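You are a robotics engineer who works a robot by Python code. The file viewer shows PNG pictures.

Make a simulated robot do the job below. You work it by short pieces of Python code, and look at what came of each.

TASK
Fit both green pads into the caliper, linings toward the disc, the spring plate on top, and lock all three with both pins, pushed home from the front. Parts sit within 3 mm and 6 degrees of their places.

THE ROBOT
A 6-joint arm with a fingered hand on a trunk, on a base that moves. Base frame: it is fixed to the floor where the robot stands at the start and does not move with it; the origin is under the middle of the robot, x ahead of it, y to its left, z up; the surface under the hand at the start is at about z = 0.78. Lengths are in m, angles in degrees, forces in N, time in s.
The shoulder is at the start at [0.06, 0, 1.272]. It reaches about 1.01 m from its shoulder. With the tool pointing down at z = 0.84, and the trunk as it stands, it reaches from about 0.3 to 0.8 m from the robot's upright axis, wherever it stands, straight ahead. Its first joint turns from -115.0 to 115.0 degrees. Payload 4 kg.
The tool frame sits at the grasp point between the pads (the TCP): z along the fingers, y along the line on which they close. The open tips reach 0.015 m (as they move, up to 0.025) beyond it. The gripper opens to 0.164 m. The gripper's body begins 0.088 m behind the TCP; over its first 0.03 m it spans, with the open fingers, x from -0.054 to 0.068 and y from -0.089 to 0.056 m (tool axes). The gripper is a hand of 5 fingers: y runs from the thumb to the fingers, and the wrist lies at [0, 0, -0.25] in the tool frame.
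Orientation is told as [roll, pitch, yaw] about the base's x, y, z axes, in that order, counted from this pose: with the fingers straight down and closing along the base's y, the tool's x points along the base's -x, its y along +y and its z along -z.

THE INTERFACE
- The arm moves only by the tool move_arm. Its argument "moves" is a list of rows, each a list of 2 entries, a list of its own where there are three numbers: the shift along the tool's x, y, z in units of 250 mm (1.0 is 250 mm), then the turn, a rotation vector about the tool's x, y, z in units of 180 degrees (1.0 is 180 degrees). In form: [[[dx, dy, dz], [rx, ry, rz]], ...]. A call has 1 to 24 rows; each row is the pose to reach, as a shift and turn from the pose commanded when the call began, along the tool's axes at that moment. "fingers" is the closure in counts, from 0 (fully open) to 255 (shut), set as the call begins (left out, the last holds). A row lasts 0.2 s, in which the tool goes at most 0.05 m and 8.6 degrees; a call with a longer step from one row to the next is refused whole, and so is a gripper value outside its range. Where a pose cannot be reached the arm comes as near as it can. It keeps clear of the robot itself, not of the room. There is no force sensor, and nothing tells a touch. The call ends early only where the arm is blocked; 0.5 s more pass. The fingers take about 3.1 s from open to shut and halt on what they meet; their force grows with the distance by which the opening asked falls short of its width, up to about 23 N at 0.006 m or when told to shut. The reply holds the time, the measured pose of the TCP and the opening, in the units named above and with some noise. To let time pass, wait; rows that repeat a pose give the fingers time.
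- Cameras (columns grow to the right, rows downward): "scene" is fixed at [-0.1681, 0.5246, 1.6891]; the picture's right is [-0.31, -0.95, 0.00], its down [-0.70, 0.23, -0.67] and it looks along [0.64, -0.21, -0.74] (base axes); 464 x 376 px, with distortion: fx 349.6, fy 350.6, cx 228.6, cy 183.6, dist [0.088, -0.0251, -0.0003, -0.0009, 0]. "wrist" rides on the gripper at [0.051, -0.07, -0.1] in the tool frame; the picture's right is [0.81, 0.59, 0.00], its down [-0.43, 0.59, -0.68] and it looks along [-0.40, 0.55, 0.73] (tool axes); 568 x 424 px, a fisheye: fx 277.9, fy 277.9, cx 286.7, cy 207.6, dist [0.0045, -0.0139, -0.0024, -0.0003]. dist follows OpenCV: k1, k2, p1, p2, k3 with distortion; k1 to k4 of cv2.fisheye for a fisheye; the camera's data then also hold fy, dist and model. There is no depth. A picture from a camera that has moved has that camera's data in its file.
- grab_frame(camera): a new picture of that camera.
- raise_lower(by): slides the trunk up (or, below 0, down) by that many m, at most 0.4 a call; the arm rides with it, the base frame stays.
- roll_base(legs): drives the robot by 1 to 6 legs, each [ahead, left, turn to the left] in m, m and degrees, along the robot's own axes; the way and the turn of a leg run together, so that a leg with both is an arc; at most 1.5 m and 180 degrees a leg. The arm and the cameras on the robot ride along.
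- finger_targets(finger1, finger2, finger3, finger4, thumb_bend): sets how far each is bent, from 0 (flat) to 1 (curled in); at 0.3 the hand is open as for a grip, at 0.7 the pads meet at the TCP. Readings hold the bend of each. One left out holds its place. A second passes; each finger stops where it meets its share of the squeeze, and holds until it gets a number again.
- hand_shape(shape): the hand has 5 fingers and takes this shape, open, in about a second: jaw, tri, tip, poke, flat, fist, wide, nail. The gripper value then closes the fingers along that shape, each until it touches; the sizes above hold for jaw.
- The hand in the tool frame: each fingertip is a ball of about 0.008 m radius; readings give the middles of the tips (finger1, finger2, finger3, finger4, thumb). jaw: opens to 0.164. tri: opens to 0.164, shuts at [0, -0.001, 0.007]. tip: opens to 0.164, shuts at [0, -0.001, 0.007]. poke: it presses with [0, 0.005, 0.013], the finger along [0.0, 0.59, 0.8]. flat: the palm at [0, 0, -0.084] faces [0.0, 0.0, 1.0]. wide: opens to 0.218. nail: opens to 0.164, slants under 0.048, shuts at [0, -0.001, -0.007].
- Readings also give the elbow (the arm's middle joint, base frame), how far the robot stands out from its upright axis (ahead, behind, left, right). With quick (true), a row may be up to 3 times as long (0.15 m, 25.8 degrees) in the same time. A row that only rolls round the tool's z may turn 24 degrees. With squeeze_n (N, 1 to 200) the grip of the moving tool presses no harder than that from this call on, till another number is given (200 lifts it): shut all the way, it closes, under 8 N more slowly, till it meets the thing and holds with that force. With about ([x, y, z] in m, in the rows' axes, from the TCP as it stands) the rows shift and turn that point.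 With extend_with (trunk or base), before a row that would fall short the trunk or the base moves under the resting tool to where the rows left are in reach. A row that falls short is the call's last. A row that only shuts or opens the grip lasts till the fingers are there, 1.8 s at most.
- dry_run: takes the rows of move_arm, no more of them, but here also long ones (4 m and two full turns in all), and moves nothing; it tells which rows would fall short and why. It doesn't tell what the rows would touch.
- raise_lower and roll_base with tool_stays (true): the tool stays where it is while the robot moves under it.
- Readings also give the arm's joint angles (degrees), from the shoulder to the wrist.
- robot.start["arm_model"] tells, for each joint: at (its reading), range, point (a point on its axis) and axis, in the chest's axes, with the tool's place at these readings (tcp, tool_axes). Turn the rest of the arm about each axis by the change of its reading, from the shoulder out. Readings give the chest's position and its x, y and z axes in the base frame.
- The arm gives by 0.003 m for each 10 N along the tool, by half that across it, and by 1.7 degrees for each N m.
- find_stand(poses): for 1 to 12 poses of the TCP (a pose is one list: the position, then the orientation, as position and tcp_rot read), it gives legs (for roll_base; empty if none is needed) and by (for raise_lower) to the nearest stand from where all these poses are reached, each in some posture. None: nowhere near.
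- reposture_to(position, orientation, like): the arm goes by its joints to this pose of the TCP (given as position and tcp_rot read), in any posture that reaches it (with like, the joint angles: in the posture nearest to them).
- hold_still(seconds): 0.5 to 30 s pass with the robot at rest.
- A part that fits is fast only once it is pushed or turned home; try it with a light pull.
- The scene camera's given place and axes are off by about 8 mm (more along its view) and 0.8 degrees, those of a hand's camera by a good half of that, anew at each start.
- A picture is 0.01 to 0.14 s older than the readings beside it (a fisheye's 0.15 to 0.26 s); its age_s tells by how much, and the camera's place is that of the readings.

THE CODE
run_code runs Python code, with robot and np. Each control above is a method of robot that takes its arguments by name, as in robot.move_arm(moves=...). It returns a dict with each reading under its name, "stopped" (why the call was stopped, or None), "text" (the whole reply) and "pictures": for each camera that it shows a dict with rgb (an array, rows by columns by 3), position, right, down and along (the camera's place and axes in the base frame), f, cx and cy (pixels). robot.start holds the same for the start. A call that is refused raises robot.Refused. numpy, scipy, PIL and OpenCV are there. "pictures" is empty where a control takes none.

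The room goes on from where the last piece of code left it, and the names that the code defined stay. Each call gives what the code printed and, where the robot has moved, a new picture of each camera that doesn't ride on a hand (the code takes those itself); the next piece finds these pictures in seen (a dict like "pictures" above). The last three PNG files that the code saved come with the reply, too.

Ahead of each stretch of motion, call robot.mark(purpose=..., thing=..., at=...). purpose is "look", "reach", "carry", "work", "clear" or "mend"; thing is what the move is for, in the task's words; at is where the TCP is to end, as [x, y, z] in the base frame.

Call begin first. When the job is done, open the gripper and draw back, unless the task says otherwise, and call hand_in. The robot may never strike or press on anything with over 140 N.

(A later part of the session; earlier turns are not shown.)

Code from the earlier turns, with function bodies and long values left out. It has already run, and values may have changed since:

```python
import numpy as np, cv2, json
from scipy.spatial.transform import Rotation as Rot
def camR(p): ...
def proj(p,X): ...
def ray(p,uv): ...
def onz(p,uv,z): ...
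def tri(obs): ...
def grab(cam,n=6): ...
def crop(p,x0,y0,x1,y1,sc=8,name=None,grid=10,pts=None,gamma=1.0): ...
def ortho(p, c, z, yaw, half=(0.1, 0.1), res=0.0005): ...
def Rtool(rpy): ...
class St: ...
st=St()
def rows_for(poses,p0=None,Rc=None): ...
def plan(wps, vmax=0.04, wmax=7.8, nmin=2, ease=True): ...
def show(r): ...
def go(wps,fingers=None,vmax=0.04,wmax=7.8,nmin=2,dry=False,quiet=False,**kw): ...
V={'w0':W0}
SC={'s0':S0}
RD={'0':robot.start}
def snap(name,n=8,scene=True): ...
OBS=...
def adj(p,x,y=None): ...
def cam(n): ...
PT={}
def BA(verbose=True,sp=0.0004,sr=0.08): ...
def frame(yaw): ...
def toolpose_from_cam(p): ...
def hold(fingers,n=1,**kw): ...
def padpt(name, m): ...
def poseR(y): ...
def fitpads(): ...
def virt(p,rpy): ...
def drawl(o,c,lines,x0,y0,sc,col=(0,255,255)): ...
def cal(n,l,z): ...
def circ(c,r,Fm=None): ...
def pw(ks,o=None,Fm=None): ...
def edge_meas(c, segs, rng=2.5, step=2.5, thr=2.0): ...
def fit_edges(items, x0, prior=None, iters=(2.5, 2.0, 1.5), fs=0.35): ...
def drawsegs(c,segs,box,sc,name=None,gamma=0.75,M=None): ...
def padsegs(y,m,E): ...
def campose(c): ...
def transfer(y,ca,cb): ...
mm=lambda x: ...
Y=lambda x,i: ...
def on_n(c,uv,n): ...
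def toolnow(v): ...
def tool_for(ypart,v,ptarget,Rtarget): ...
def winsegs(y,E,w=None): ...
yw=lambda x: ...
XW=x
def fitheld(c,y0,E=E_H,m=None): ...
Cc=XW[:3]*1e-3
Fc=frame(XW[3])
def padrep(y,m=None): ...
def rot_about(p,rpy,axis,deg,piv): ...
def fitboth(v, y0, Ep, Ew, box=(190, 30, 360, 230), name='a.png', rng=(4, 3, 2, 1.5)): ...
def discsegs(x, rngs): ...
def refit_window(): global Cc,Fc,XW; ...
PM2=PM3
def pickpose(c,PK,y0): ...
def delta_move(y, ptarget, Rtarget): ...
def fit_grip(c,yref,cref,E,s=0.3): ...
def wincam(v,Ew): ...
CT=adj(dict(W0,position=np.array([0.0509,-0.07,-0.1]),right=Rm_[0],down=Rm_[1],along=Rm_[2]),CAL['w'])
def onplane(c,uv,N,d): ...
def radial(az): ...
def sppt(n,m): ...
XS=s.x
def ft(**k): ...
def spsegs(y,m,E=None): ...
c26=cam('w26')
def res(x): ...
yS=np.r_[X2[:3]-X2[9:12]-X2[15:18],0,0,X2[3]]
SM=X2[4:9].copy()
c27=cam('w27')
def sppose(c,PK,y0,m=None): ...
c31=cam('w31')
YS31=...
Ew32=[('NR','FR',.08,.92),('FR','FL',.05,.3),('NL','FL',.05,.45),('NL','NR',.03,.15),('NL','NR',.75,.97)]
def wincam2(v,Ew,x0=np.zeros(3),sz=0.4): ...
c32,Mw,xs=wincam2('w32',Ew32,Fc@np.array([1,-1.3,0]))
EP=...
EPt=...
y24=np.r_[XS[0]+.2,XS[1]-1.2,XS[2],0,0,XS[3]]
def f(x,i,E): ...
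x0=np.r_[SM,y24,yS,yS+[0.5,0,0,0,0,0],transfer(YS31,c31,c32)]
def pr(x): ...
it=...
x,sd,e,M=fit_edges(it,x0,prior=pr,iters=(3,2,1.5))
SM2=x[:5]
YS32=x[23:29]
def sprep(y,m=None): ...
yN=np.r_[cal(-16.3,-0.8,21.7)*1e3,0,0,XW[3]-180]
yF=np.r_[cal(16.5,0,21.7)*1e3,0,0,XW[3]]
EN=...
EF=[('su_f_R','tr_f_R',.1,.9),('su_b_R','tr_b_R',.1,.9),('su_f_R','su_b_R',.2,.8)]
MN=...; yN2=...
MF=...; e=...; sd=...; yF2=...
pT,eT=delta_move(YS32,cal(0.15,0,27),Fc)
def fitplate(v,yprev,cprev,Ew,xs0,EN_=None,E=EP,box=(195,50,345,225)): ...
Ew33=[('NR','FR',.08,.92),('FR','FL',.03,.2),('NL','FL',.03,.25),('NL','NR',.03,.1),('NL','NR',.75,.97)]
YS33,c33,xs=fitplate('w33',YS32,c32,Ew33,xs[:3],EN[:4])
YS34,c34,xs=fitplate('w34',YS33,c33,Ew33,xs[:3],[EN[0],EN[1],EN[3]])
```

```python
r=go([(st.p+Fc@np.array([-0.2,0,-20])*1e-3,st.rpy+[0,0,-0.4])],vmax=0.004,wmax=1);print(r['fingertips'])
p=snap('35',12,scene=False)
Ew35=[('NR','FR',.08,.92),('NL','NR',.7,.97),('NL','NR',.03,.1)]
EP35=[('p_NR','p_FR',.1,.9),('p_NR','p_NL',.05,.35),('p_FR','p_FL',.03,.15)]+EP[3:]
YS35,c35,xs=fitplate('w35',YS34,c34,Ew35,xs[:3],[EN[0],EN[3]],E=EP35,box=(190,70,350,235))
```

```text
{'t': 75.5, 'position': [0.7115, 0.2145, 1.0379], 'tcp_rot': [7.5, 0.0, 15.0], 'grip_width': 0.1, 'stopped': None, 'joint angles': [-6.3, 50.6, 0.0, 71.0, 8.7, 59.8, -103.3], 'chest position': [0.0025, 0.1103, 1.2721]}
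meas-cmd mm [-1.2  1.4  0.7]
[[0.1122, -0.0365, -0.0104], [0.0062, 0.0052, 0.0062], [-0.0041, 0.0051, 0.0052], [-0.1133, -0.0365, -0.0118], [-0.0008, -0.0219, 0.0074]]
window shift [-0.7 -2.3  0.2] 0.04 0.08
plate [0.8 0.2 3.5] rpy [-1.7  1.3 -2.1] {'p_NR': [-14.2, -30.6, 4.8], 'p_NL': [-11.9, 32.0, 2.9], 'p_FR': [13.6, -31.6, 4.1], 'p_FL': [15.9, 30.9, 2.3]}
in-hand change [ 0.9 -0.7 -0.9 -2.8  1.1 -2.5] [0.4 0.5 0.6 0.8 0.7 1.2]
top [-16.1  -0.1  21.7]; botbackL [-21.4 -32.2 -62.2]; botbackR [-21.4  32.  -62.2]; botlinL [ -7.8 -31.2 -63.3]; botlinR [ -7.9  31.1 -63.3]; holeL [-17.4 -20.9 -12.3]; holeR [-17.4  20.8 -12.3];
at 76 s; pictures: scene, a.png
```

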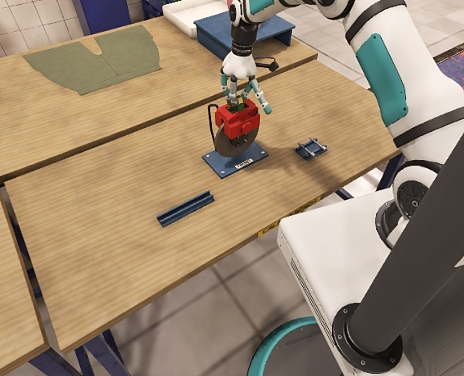

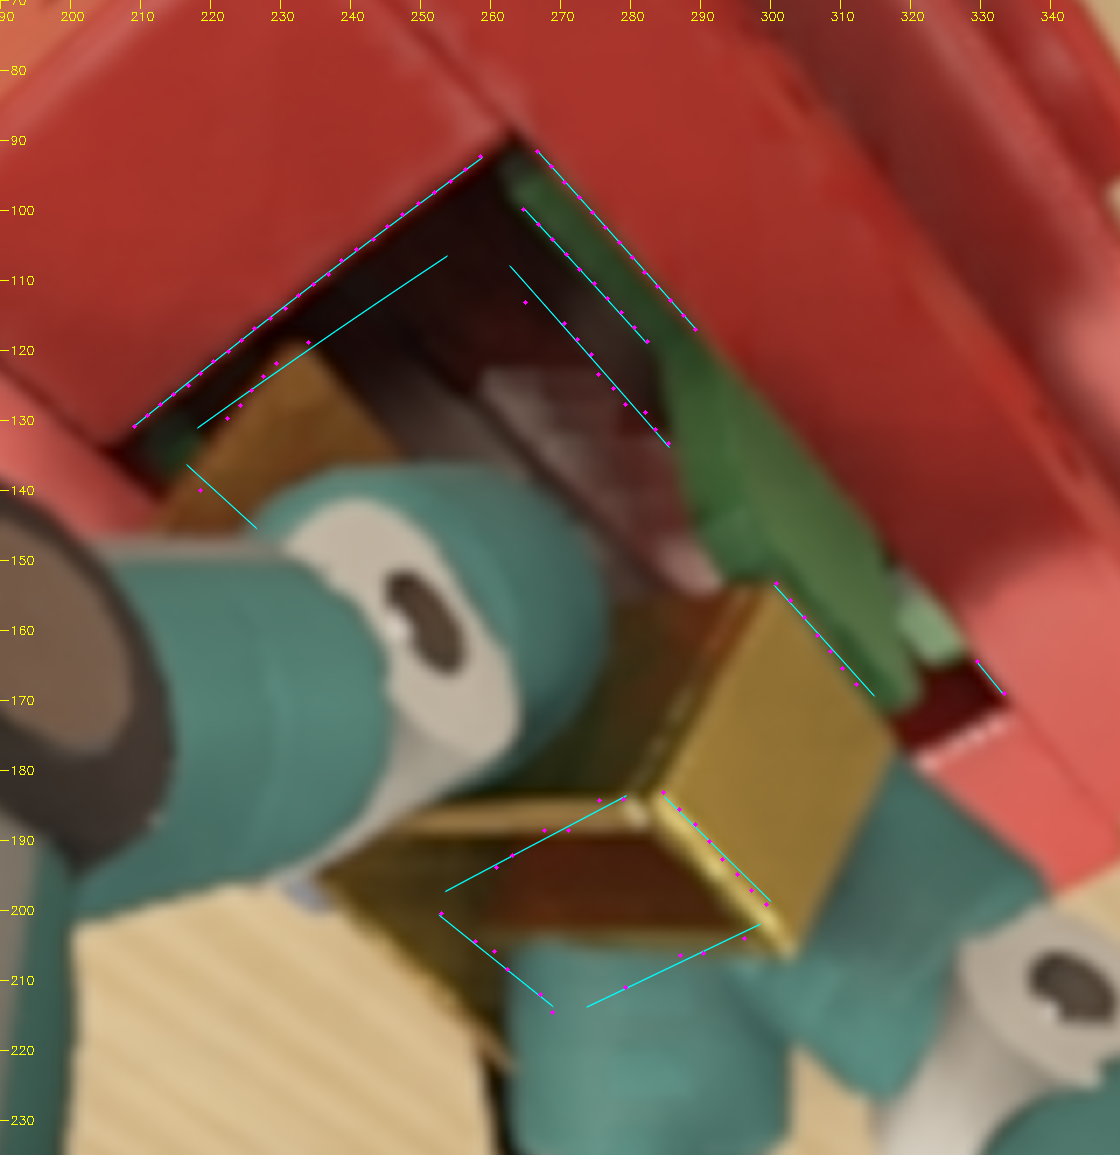

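```python
crop(V['w35'],190,90,350,250,7.5,'a.png',gamma=0.7)
SC['s35']=grab('scene',14);crop(SC['s35'],210,70,270,130,16,'b.png')
print(st.r['text'])
```

```text
t: 75.5
position: [0.7115, 0.2145, 1.0379]
tcp_rot: [7.5, 0.0, 15.0]
grip_width: 0.1
shape: fingers
bend: [0.0, 0.7, 0.71, 0.0, 0.64]
fingertips: [[0.1122, -0.0365, -0.0104], [0.0062, 0.0052, 0.0062], [-0.0041, 0.0051, 0.0052], [-0.1133, -0.0365, -0.0118], [-0.0008, -0.0219, 0.0074]]
joint angles: [-6.3, 50.6, 0.0, 71.0, 8.7, 59.8, -103.3]
elbow: [0.3557, 0.143, 1.4664]
joints allow a turn about the tool's z of: [270.0, -70.0]
trunk travel left (down, up): [-0.8, 0.19]
robot x, y, heading: [0.0, 0.1064, 0.1]
stands out: [0.842, 0.308, 0.308, 0.308]
chest position: [0.0025, 0.1103, 1.2721]
chest axes: [[1.0, 0.0, -0.0019], [0.0, 1.0, -0.0012], [0.0019, 0.0012, 1.0]]
at 76 s; pictures: a.png, b.png
```

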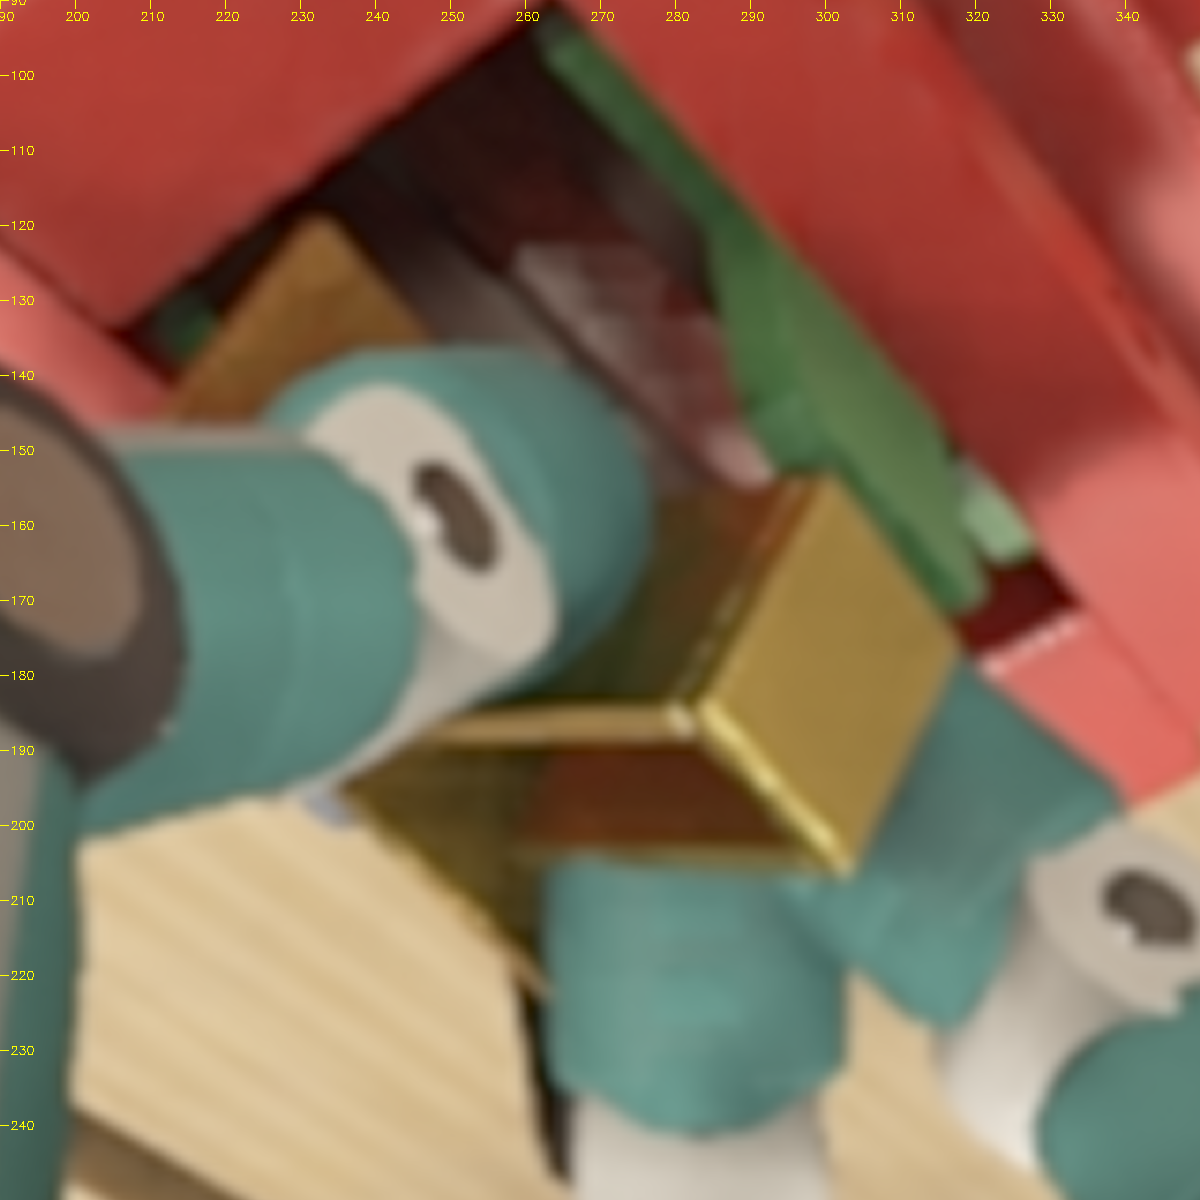

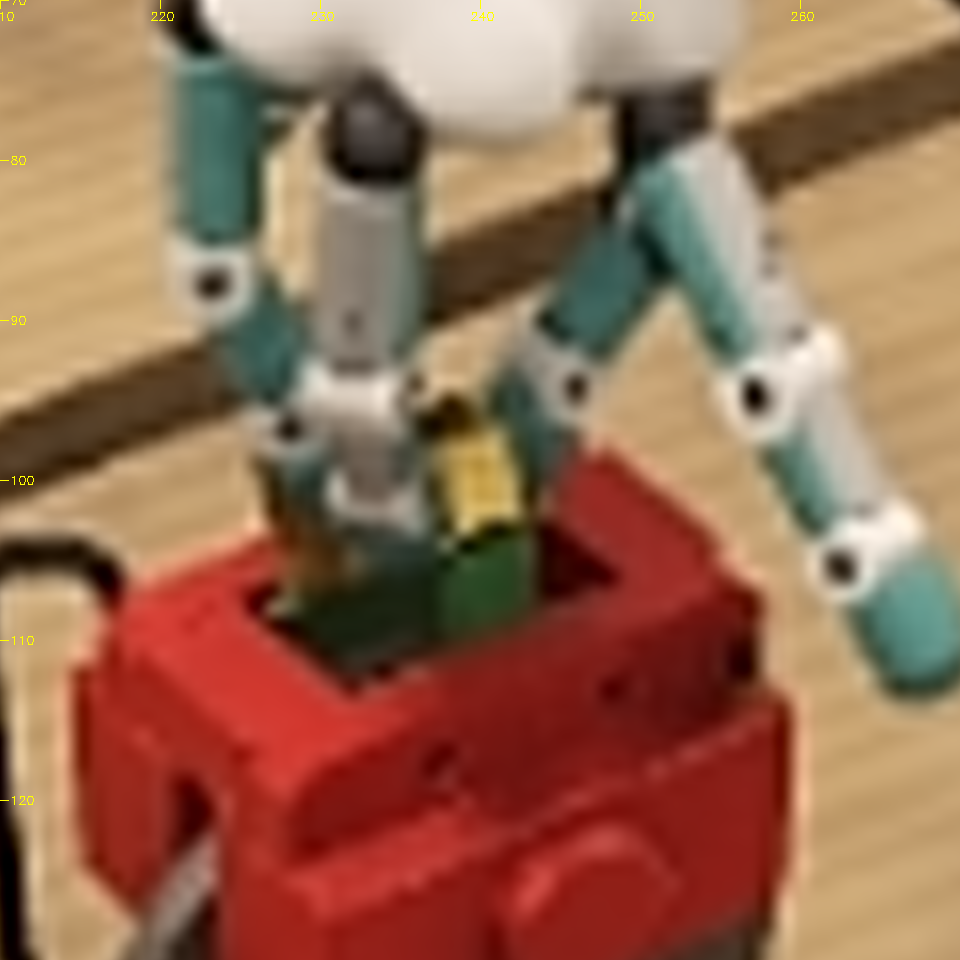

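```python
SM=SM2
y0=np.r_[cal(14,0,25)*1e3,0,-65,XW[3]]
YS35=sppose(c35,dict(p_NR=(233,118),t_NR=(300.3,153),t_NL=(318,176),t_FL=(303,207),t_FR=(283,184.5)),y0);sprep(YS35)
E35=[('p_NR','p_FR',.1,.6),('p_NR','p_NL',.03,.2),('p_FR','p_FL',.55,.95),('t_NR','t_NL',.1,.9),('t_NL','t_FL',.1,.9),('t_NR','t_FR',.1,.9)]
y,sd,e,M=fit_edges([(c35,lambda y:spsegs(y,SM2,E35))],YS35,prior=lambda y:(y-YS35)/3,iters=(3,2,1.5));sprep(y);print(sd);YS35=y
Ef=[(a,b,0,1) for a,b in(('tu_f_L','tu_f_R'),('tu_b_L','tu_b_R'),('tl_f_R','tr_f_R'),('tl_f_L','tr_f_L'),('su_f_R','tr_f_R'),('su_f_L','tr_f_L'))]
drawsegs(c35,spsegs(y,SM2)+padsegs(yF2,PM2,Ef)+padsegs(yN2,PM2,Ef),(190,90,350,250),7,'a.png',gamma=0.7)
drawsegs(cam('s35'),spsegs(y,SM2)+padsegs(yF2,PM2,Ef),(210,70,270,130),16,'b.png')
for k in('t_NR','t_FR','b_NR','b_FR'):print(k,(Fc.T@(poseR(y)@sppt(k,SM2)*1e3+y[:3]-Cc*1e3)).round(1))
def tool_from_cal(c):
    pc,Rc=campose(c);pT_,RT_=campose(CT);R=Rc@RT_.T;return pc-R@pT_,R
pt,Rt=tool_from_cal(c35)
for f in st.r['fingertips']:
    X=pt+Rt@np.array(f);print((Fc.T@(X-Cc)*1e3).round(1),(poseR(y).T@(X*1e3-y[:3])).round(1))
pt,Rt=tool_from_cal(c34)
for f in RD['34']['fingertips']:
    X=pt+Rt@np.array(f);print('before',(poseR(YS34).T@(X*1e3-YS34[:3])).round(1))
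```

```text
[ 723.9  209.4 1022.5    7.8  -56.9    5.1] [-0.   0.2  0.4 -0.3 -0.1 -0.1 -0.3  0.1  0.   0.1]
plate [10.5 -1.5 16.3] rpy [  7.8 -56.9 -10. ] {'p_NR': [1.2, -31.3, 2.3], 'p_NL': [4.9, 31.0, 7.0], 'p_FR': [16.1, -34.0, 25.6], 'p_FL': [19.9, 28.4, 30.3]}
plate [10.1 -2.4 17.5] rpy [  7.6 -56.8  -9.8] {'p_NR': [0.7, -32.3, 3.6], 'p_NL': [4.4, 30.1, 8.1], 'p_FR': [15.7, -34.9, 26.9], 'p_FL': [19.4, 27.5, 31.4]}
[0.13266627 0.17317787 0.25207079 0.64451389 0.40900465 0.68608628]
t_NR [-19.9  -9.1  25.3]
t_FR [-10.2 -10.8  40.3]
b_NR [ 4.8 -9.4  9.4]
b_FR [ 14.4 -11.1  24.4]
[-112.   -30.1   37.5] [-46.5 -33.4 113. ]
[-5.9 13.1 26.3] [-2.6 15.1 18.3]
[ 4.4 12.8 27.3] [ 3.7 15.5 10.2]
[113.5 -30.9  38.6] [ 76.2 -20.7 -75.8]
[  1.1 -13.7  21.6] [ -0.4 -11.4   9.7]
before [-112.4  -30.    33.1]
before [-5.  15.2 21.1]
before [ 5.6 13.6 21.3]
before [113.1 -32.   35.2]
before [ -0.2 -11.4  19.9]
at 76 s; pictures: a.png, b.png
```

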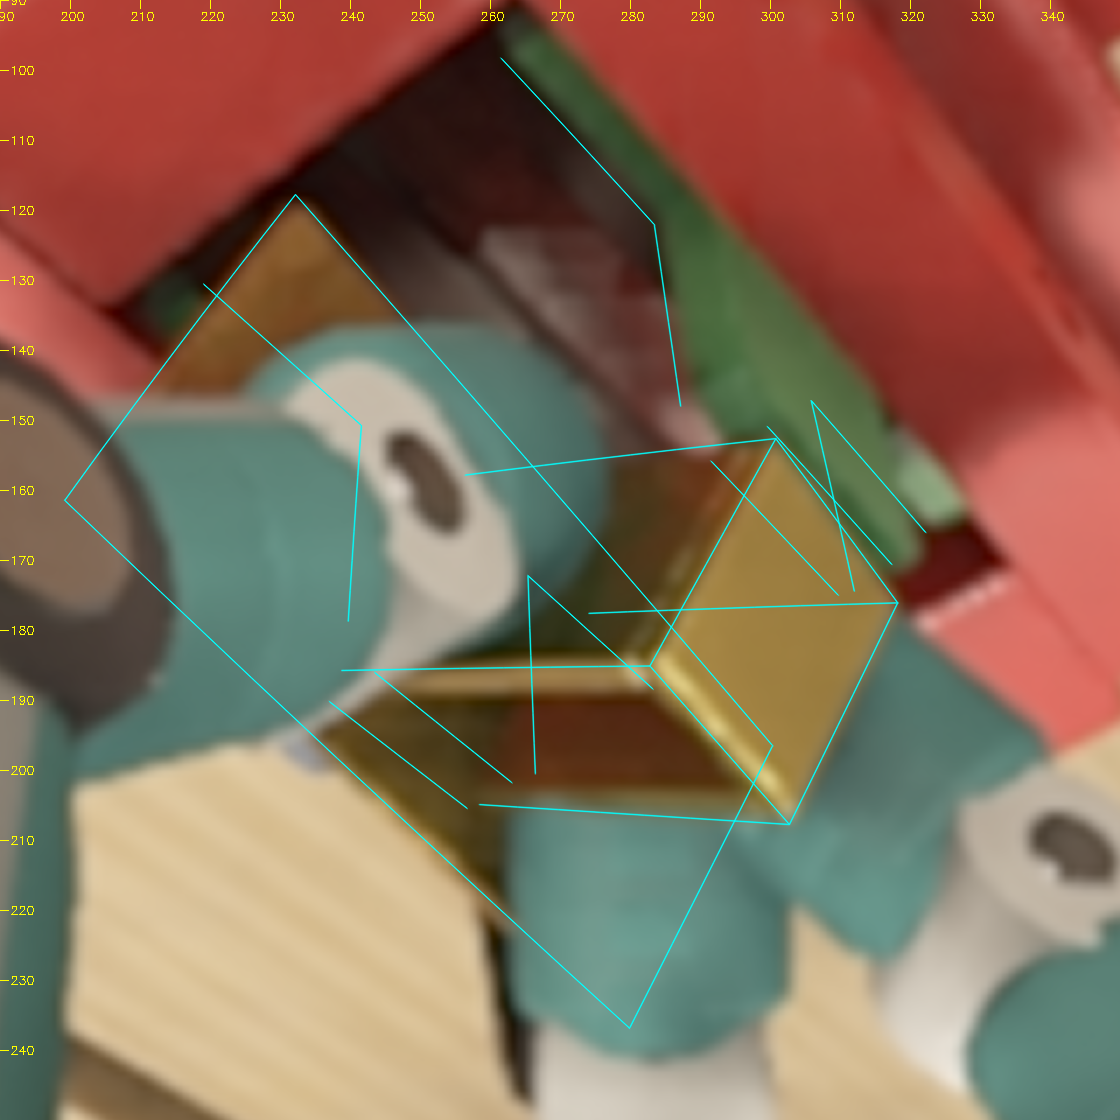

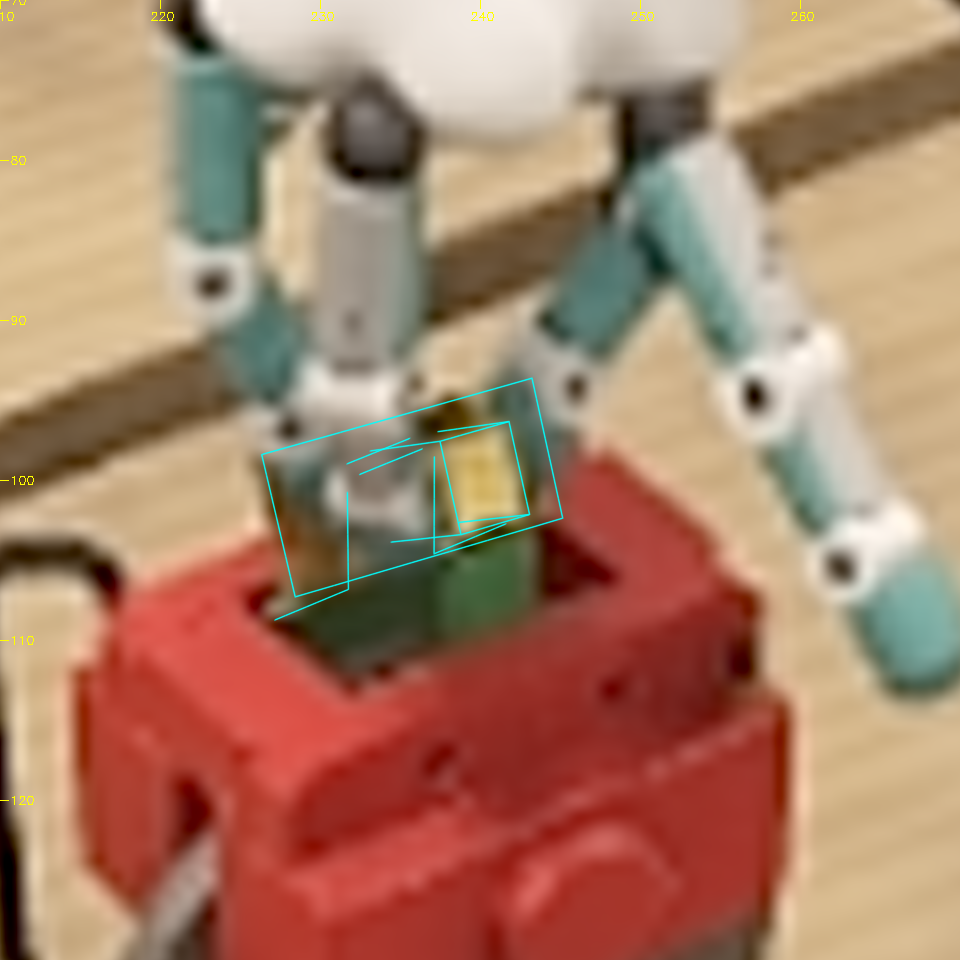

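```python
robot.mark(purpose='mend',thing='spring plate',at=(st.p+Fc@np.array([22,0,12])*1e-3).round(4).tolist())
p0=st.p.copy();P0=np.array([0.2,0,24.2])
def at(n,z,l=0): return p0+Fc@(np.array([n,l,z])-P0)*1e-3
r=go([(at(1.5,31),st.rpy),(at(5.5,36.3),st.rpy),(at(12.1,37.2),st.rpy),(at(15,37.2),st.rpy)],vmax=0.003);print(r['fingertips'])
p=snap('36',12)
crop(V['w36'],190,70,350,250,6.5,'a.png',gamma=0.7)
```

```text
{'t': 78.0, 'position': [0.7249, 0.2157, 1.052], 'tcp_rot': [7.5, 0.4, 14.9], 'grip_width': 0.1002, 'stopped': None, 'joint angles': [-6.4, 52.3, 0.0, 65.9, 8.3, 63.5, -102.3], 'chest position': [0.0014, 0.11, 1.2703]}
meas-cmd mm [-2.  -1.2  1.8]
[[0.1122, -0.0365, -0.0104], [0.007, 0.0079, 0.0074], [-0.0048, 0.0089, 0.0068], [-0.1133, -0.0365, -0.0118], [-0.0002, -0.0166, 0.0045]]
at 78 s; pictures: scene, a.png
```

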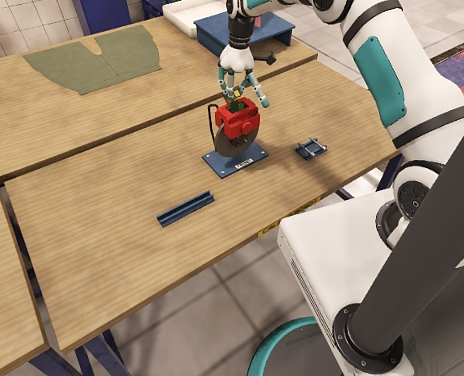

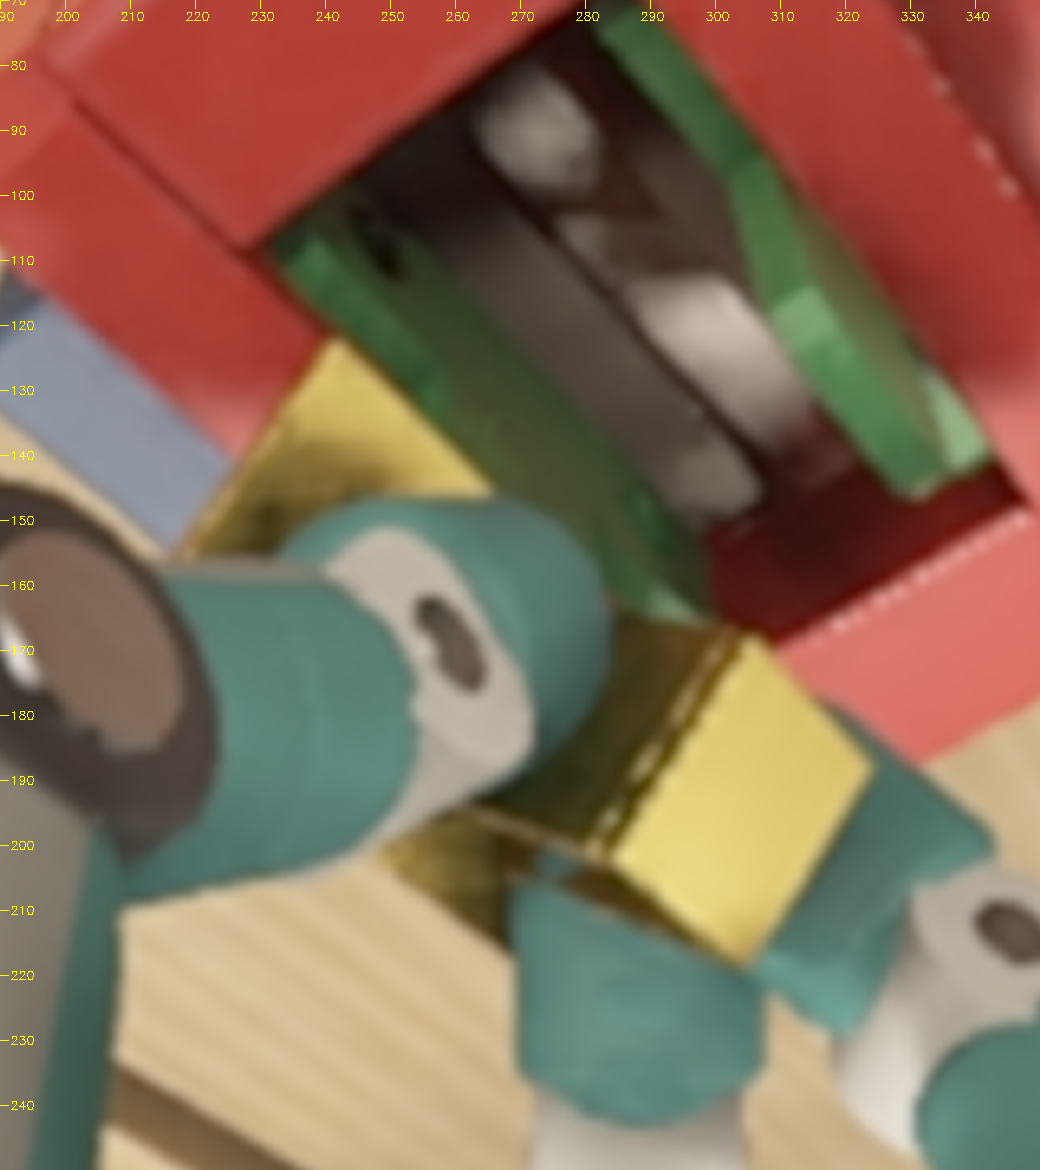

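```python
Ew36=[('NR','FR',.15,.92),('NL','FL',.05,.6),('NL','NR',.03,.1),('FR','FL',.03,.2)]
c36,Mw,xs=wincam2('w36',Ew36,xs[:3])
y0=np.r_[cal(22,0,27)*1e3,0,-40,XW[3]]
YS36=sppose(c36,dict(p_NR=(242,121.3),t_NR=(305.7,167.3),t_NL=(324.7,188.3),t_FL=(304.5,219),t_FR=(283.3,202)),y0);sprep(YS36)
E36=[('p_NR','p_FR',.1,.7),('p_NR','p_NL',.03,.3),('p_FR','p_FL',.5,.7),('t_NR','t_NL',.1,.9),('t_NL','t_FL',.1,.9),('t_NR','t_FR',.1,.9),('t_FR','t_FL',.1,.9),('b_NR','t_NR',.55,.9)]
y,sd,e,M=fit_edges([(c36,lambda y:spsegs(y,SM2,E36))],YS36,prior=lambda y:(y-YS36)/3,iters=(3,2,1.5));sprep(y);print(sd);YS36=y
drawsegs(c36,spsegs(y,SM2)+padsegs(yF2,PM2,Ef)+padsegs(yN2,PM2,Ef)+winsegs(yw(XW),Ew36),(190,70,350,250),6.5,'a.png',gamma=0.7)
def pinchrep(c,y,r):
    pt,Rt=tool_from_cal(c);out=[]
    for i in(1,2,4):
        X=pt+Rt@np.array(r['fingertips'][i]);out.append(Fc.T@(X-Cc)*1e3);print(out[-1].round(1),(poseR(y).T@(X*1e3-y[:3])).round(1))
    print('tab edge in plate frame',[(poseR(y).T@(cal(14.3,l,21.7)*1e3-y[:3])).round(1).tolist() for l in(-7.5,7.5)])
pinchrep(c36,y,st.r)
```

```text
window shift [ 0.7 -0.1 -0. ] 0.14 0.15
[ 732.3  214.7 1035.8   -0.3  -42.6   15.5] [ 0.2  0.2  0.2 -0.1 -0.2 -1.2 -0.3  0.8  0.   0.1]
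plate [20.   1.4 29.5] rpy [ -0.3 -42.6   0.3] {'p_NR': [9.8, -30.0, 20.3], 'p_NL': [9.7, 32.6, 20.0], 'p_FR': [30.3, -29.9, 39.1], 'p_FL': [30.2, 32.8, 38.8]}
plate [20.3  0.9 30.3] rpy [ -0.2 -43.7  -0.7] {'p_NR': [9.8, -30.3, 20.8], 'p_NL': [10.7, 32.3, 20.6], 'p_FR': [29.9, -30.5, 40.0], 'p_FL': [30.8, 32.1, 39.8]}
[0.13623871 0.24580688 0.25979037 0.48919185 0.26110099 0.40315054]
[ 6.  14.5 39.7] [-4.  13.4 16.9]
[17.8 15.4 40.3] [ 5.  14.4  9.2]
[ 13.1 -10.2  39.3] [  1.1 -11.2  11.4]
tab edge in plate frame [[-10.2, -8.5, -2.2], [-10.3, 6.5, -2.0]]
at 78 s; pictures: a.png
```

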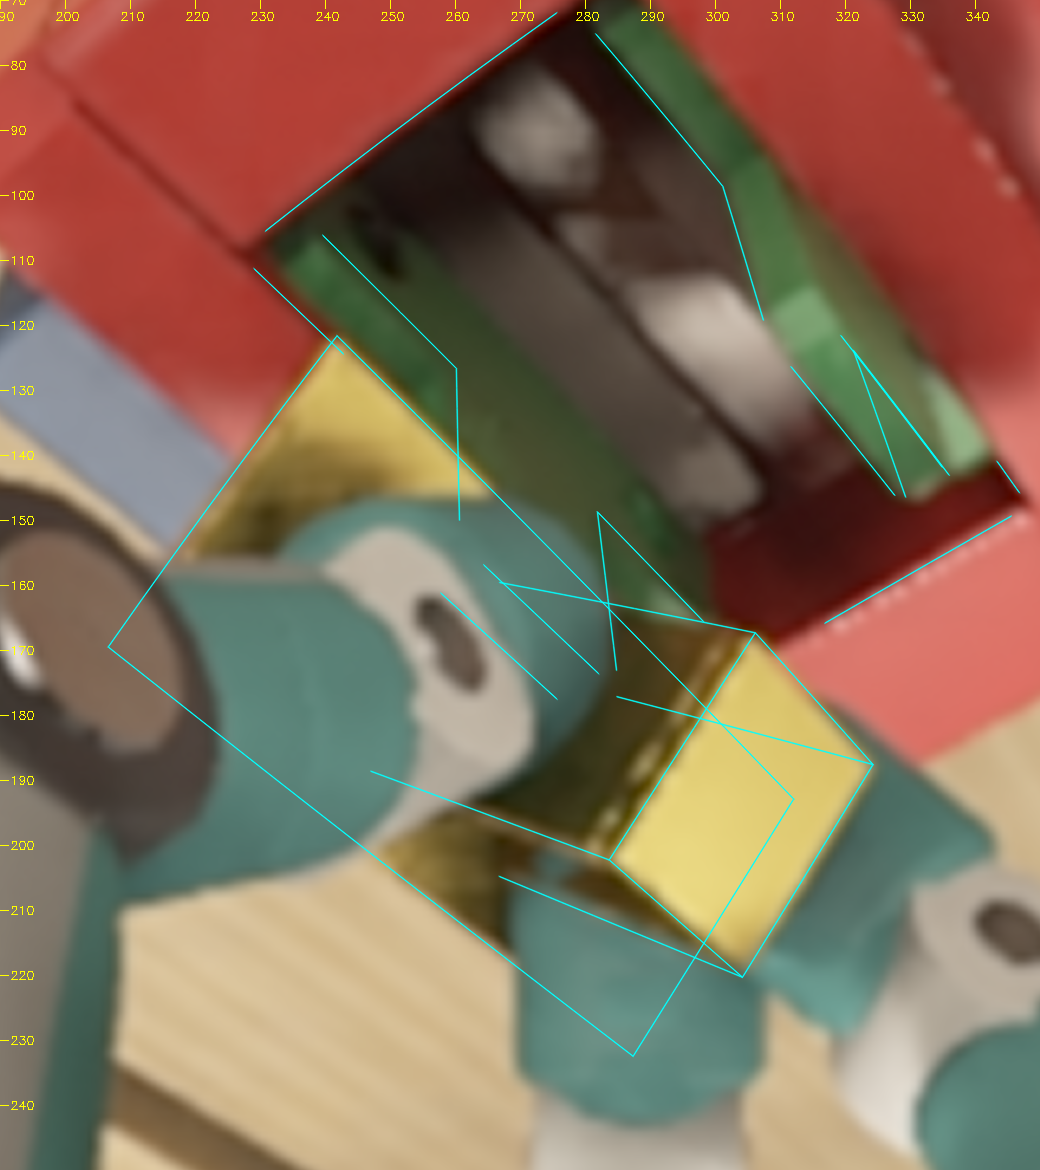

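```python
p0=st.p.copy();P0=np.zeros(3)
r=go([(at(4.5,-1.2),st.rpy),(at(8.7,-2.7),st.rpy),(at(11,-4.3),st.rpy)],vmax=0.002);print(r['fingertips'])
p=snap('37',12)
crop(V['w37'],190,70,360,250,6.5,'a.png',gamma=0.7)
```

```text
{'t': 79.7, 'position': [0.7366, 0.2202, 1.0487], 'tcp_rot': [7.4, 0.2, 14.9], 'grip_width': 0.1006, 'stopped': None, 'joint angles': [-6.6, 54.6, 0.0, 62.1, 8.1, 64.8, -101.9], 'chest position': [0.0017, 0.11, 1.2703]}
meas-cmd mm [-1.   0.4  2.8]
[[0.1122, -0.0365, -0.0104], [0.0051, 0.0094, 0.007], [-0.0067, 0.0091, 0.0066], [-0.1133, -0.0365, -0.0118], [-0.0004, -0.0168, 0.0062]]
at 80 s; pictures: scene, a.png
```

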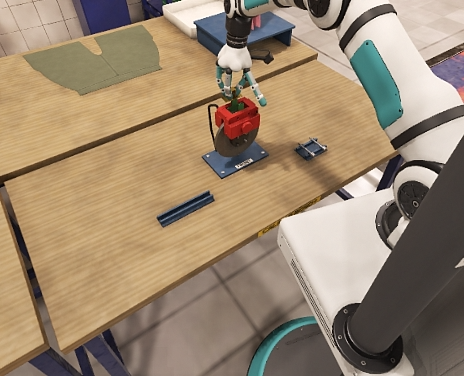

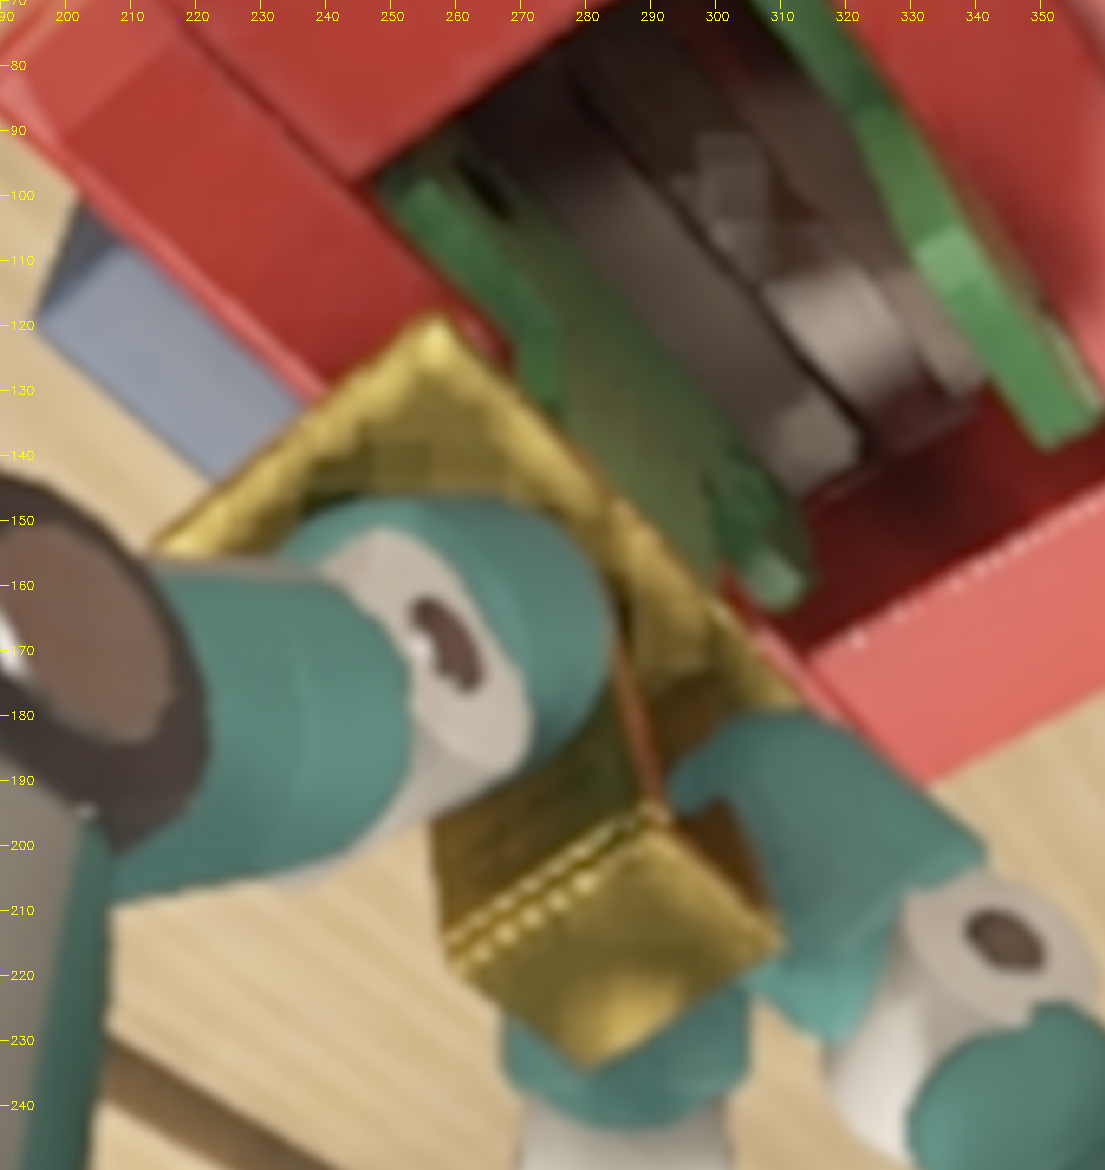

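```python
Ew37=[('NR','FR',.15,.92),('NL','FL',.05,.9),('FR','FL',.03,.25),('FR','FL',.85,.97)]
c37,Mw,xs=wincam2('w37',Ew37,Fc@np.array([0.5,-1,0]))
y0=np.r_[cal(24,0,24)*1e3,0,-3,XW[3]]
YS37=sppose(c37,dict(p_NR=(257.5,117.8),t_NR=(290.7,197),t_NL=(311,215.3),t_FL=(280.3,234.7),t_FR=(258,218.5)),y0);sprep(YS37)
E37=[('p_NR','p_FR',.1,.9),('p_NR','p_NL',.03,.72),('t_NR','t_NL',.1,.9),('t_NL','t_FL',.1,.9),('t_FR','t_FL',.1,.9),('b_FR','t_FR',.55,.9)]
y,sd,e,M=fit_edges([(c37,lambda y:spsegs(y,SM2,E37))],YS37,prior=lambda y:(y-YS37)/3,iters=(3,2,1.5));sprep(y);print(sd);YS37=y
pinchrep(c37,y,st.r)
EN37=[('su_f_L','tr_f_L',.3,.9),('tr_f_L','tl_f_L',.2,.9),('tu_f_L','tu_f_R',.1,.9),('tu_b_L','tu_b_R',.1,.6)]
yN3,sd,e,MN=fit_edges([(c37,lambda y:padsegs(y,PM2,EN37))],yN2,prior=lambda y:(y-yN)/[3,3,0.2,0.2,0.7,0.5],iters=(2.5,2,1.5));padrep(yN3)
EF37=[('su_f_R','tr_f_R',.1,.9),('su_b_R','tr_b_R',.1,.9),('tr_f_R','tl_f_R',.1,.4),('lt_f_R','lt_f_L',.2,.8)]
yF3,sd,e,MF=fit_edges([(c37,lambda y:padsegs(y,PM2,EF37))],yF2,prior=lambda y:(y-yF)/[3,3,0.2,0.2,0.7,0.5],iters=(2.5,2,1.5));padrep(yF3)
drawsegs(c37,spsegs(y,SM2)+padsegs(yF3,PM2,EF37)+padsegs(yN3,PM2,EN37)+winsegs(yw(XW),Ew37),(190,60,370,250),6.5,'a.png',gamma=0.7,M=MF[0]+MN[0]+M[0])
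```

```text
window shift [ 2.3 -2.5  1.1] 0.11 0.14
[ 737.8  216.  1032.2    0.2   -5.    15.8] [-0.   0.2  0.  -0.1  0.5  0.1 -0.3 -0.3 -0.3  0.1]
plate [25.6  1.2 26. ] rpy [ 0.2 -5.   0.7] {'p_NR': [12.1, -30.3, 24.6], 'p_NL': [11.4, 32.4, 24.9], 'p_FR': [39.9, -29.9, 27.0], 'p_FL': [39.1, 32.7, 27.3]}
plate [25.9  1.8 26. ] rpy [ 1.4 -5.7  1.7] {'p_NR': [13.1, -29.9, 23.9], 'p_NL': [11.1, 32.7, 25.4], 'p_FR': [40.7, -29.1, 26.7], 'p_FL': [38.7, 33.5, 28.2]}
[0.17411855 0.20814983 0.26898303 0.88929971 0.3033342  0.40235063]
[19.3 15.5 37.9] [-4.9 14.2 12.1]
[31.1 15.1 38.2] [ 6.8 13.4 11.2]
[ 24.7 -10.6  35.3] [ -0.6 -12.1   9.6]
tab edge in plate frame [[-12.2, -9.0, -2.9], [-11.8, 6.0, -3.3]]
top [-17.2  -0.4  21.7]; botbackL [-18.8 -32.5 -62.3]; botbackR [-18.9  31.7 -62.3]; botlinL [ -5.3 -31.5 -62.9]; botlinR [ -5.3  30.8 -62.9]; holeL [-16.9 -21.2 -12.3]; holeR [-17.   20.4 -12.3]; 
top [17.4 -0.4 21.7]; botbackL [ 18.7  31.7 -62.3]; botbackR [ 19.2 -32.4 -62.3]; botlinL [  5.2  30.7 -62.9]; botlinR [  5.6 -31.6 -62.8]; holeL [ 17.   20.5 -12.3]; holeR [ 17.3 -21.2 -12.3];
at 80 s; pictures: a.png
```

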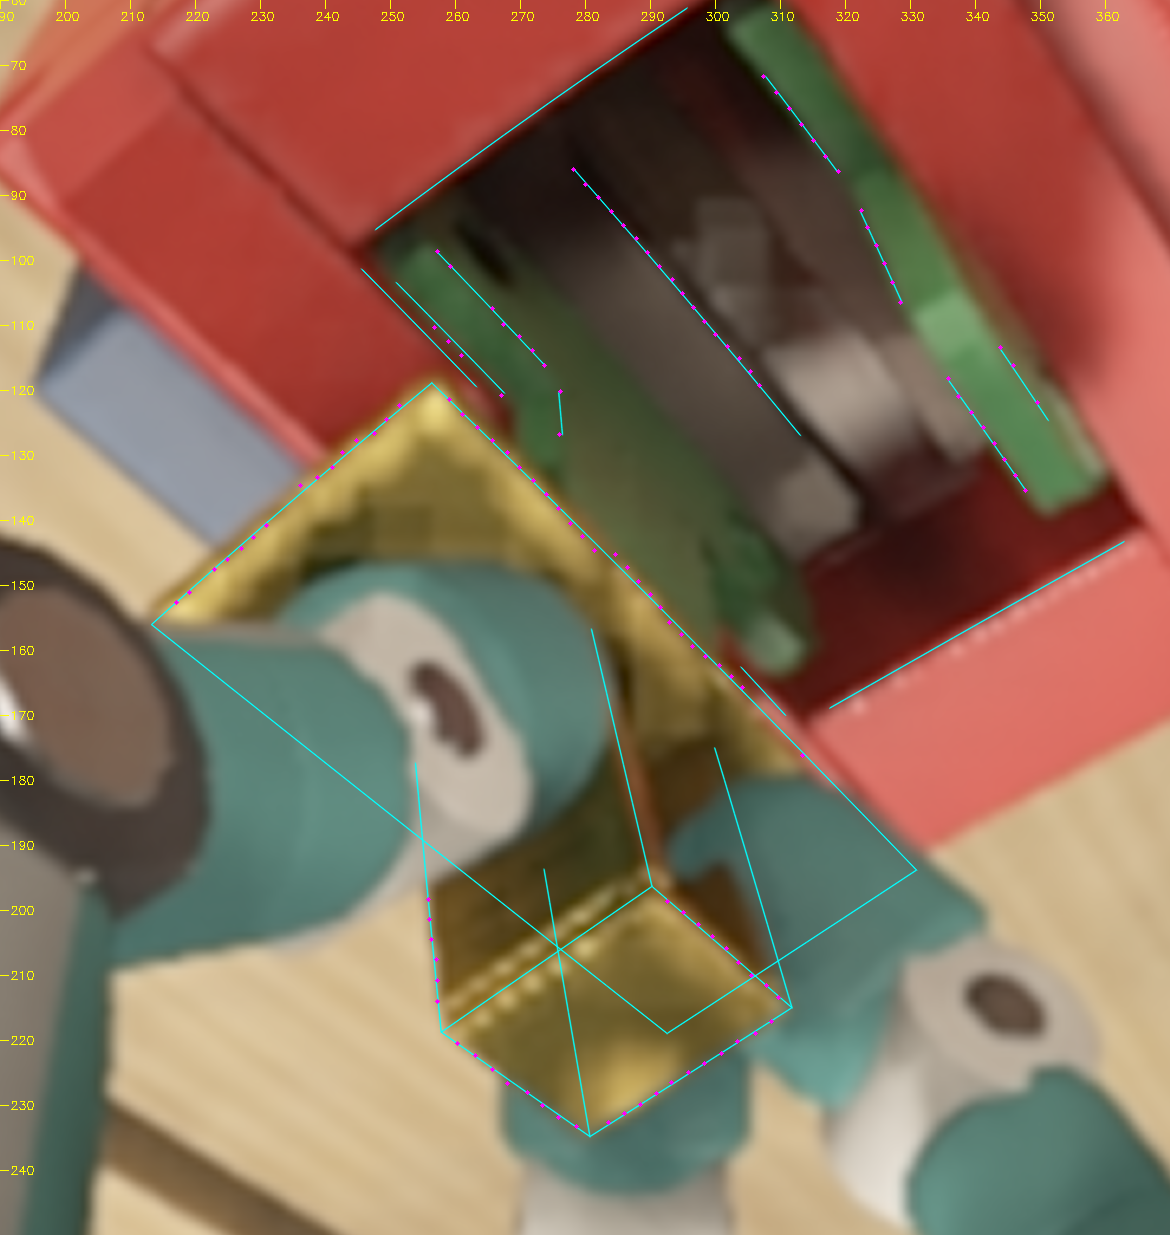

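```python
robot.mark(purpose='carry',thing='spring plate',at=[0.711,0.213,1.008])
YS37m=YS37.copy();YS37m[3]=0.8;YS37m[5]=XW[3]+1.2
def Rpl(th,yaw=0): return Fc@frame(yaw)@Rot.from_euler('y',th,degrees=True).as_matrix()
off=Fc@np.array([-1.0,0.4,2.0])*1e-3*0
pA,eA=delta_move(YS37m,cal(22,1,31.5),Rpl(-6));pB,eB=delta_move(YS37m,cal(8,0,33),Rpl(-13));pC,eC=delta_move(YS37m,cal(1.0,0,30.5),Rpl(-15))
r=go([(pA,eA),(pB,eB),(pC,eC)],vmax=0.005,wmax=2.5);print(r['fingertips'])
p=snap('38',12,scene=False)
Ew38=[('NR','FR',.08,.92),('NL','NR',.7,.97),('NL','NR',.03,.1),('FR','FL',.03,.2)]
EN38=[('su_f_L','tr_f_L',.1,.9),('tr_f_L','tl_f_L',.2,.9),('tu_b_L','tu_b_R',.1,.9)]
E38=[('p_NR','p_FR',.1,.9),('p_NR','p_NL',.03,.72),('t_NR','t_NL',.1,.9),('t_NL','t_FL',.1,.9),('t_FR','t_FL',.1,.9),('b_FR','t_FR',.55,.9)]
yN2=yN3
YS38,c38,xs=fitplate('w38',YS37,c37,Ew38,Fc@np.array([0.5,-2,0]),EN38,E=E38,box=(190,60,360,245))
```

```text
{'t': 81.8, 'position': [0.7124, 0.2112, 1.0514], 'tcp_rot': [6.7, -9.3, 13.7], 'grip_width': 0.1006, 'stopped': None, 'joint angles': [-5.9, 43.2, 0.0, 82.6, 11.0, 46.3, -105.3], 'chest position': [0.0015, 0.11, 1.2704]}
meas-cmd mm [0.5 0.  1.2]
[[0.1122, -0.0365, -0.0104], [0.0051, 0.0094, 0.007], [-0.0067, 0.0091, 0.0066], [-0.1133, -0.0365, -0.0118], [-0.0004, -0.0168, 0.0062]]
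window shift [ 0.3 -1.   1.7] 0.06 0.14
plate [ 4.5  1.6 26.9] rpy [  1.9 -17.9  -1.9] {'p_NR': [-9.4, -29.3, 21.6], 'p_NL': [-8.0, 33.3, 23.6], 'p_FR': [17.1, -30.2, 30.2], 'p_FL': [18.5, 32.4, 32.1]}
in-hand change [ 0.8  0.9 -0.6  1.7 -2.7 -2.5] [0.2 0.2 0.4 1.2 0.3 0.4]
top [-16.9  -0.9  21.7]; botbackL [-17.5 -33.  -62.3]; botbackR [-17.8  31.1 -62.3]; botlinL [ -3.9 -32.1 -62.7]; botlinR [ -4.2  30.3 -62.7]; holeL [-16.2 -21.8 -12.3]; holeR [-16.4  19.9 -12.3];
at 82 s; pictures: scene, a.png
```

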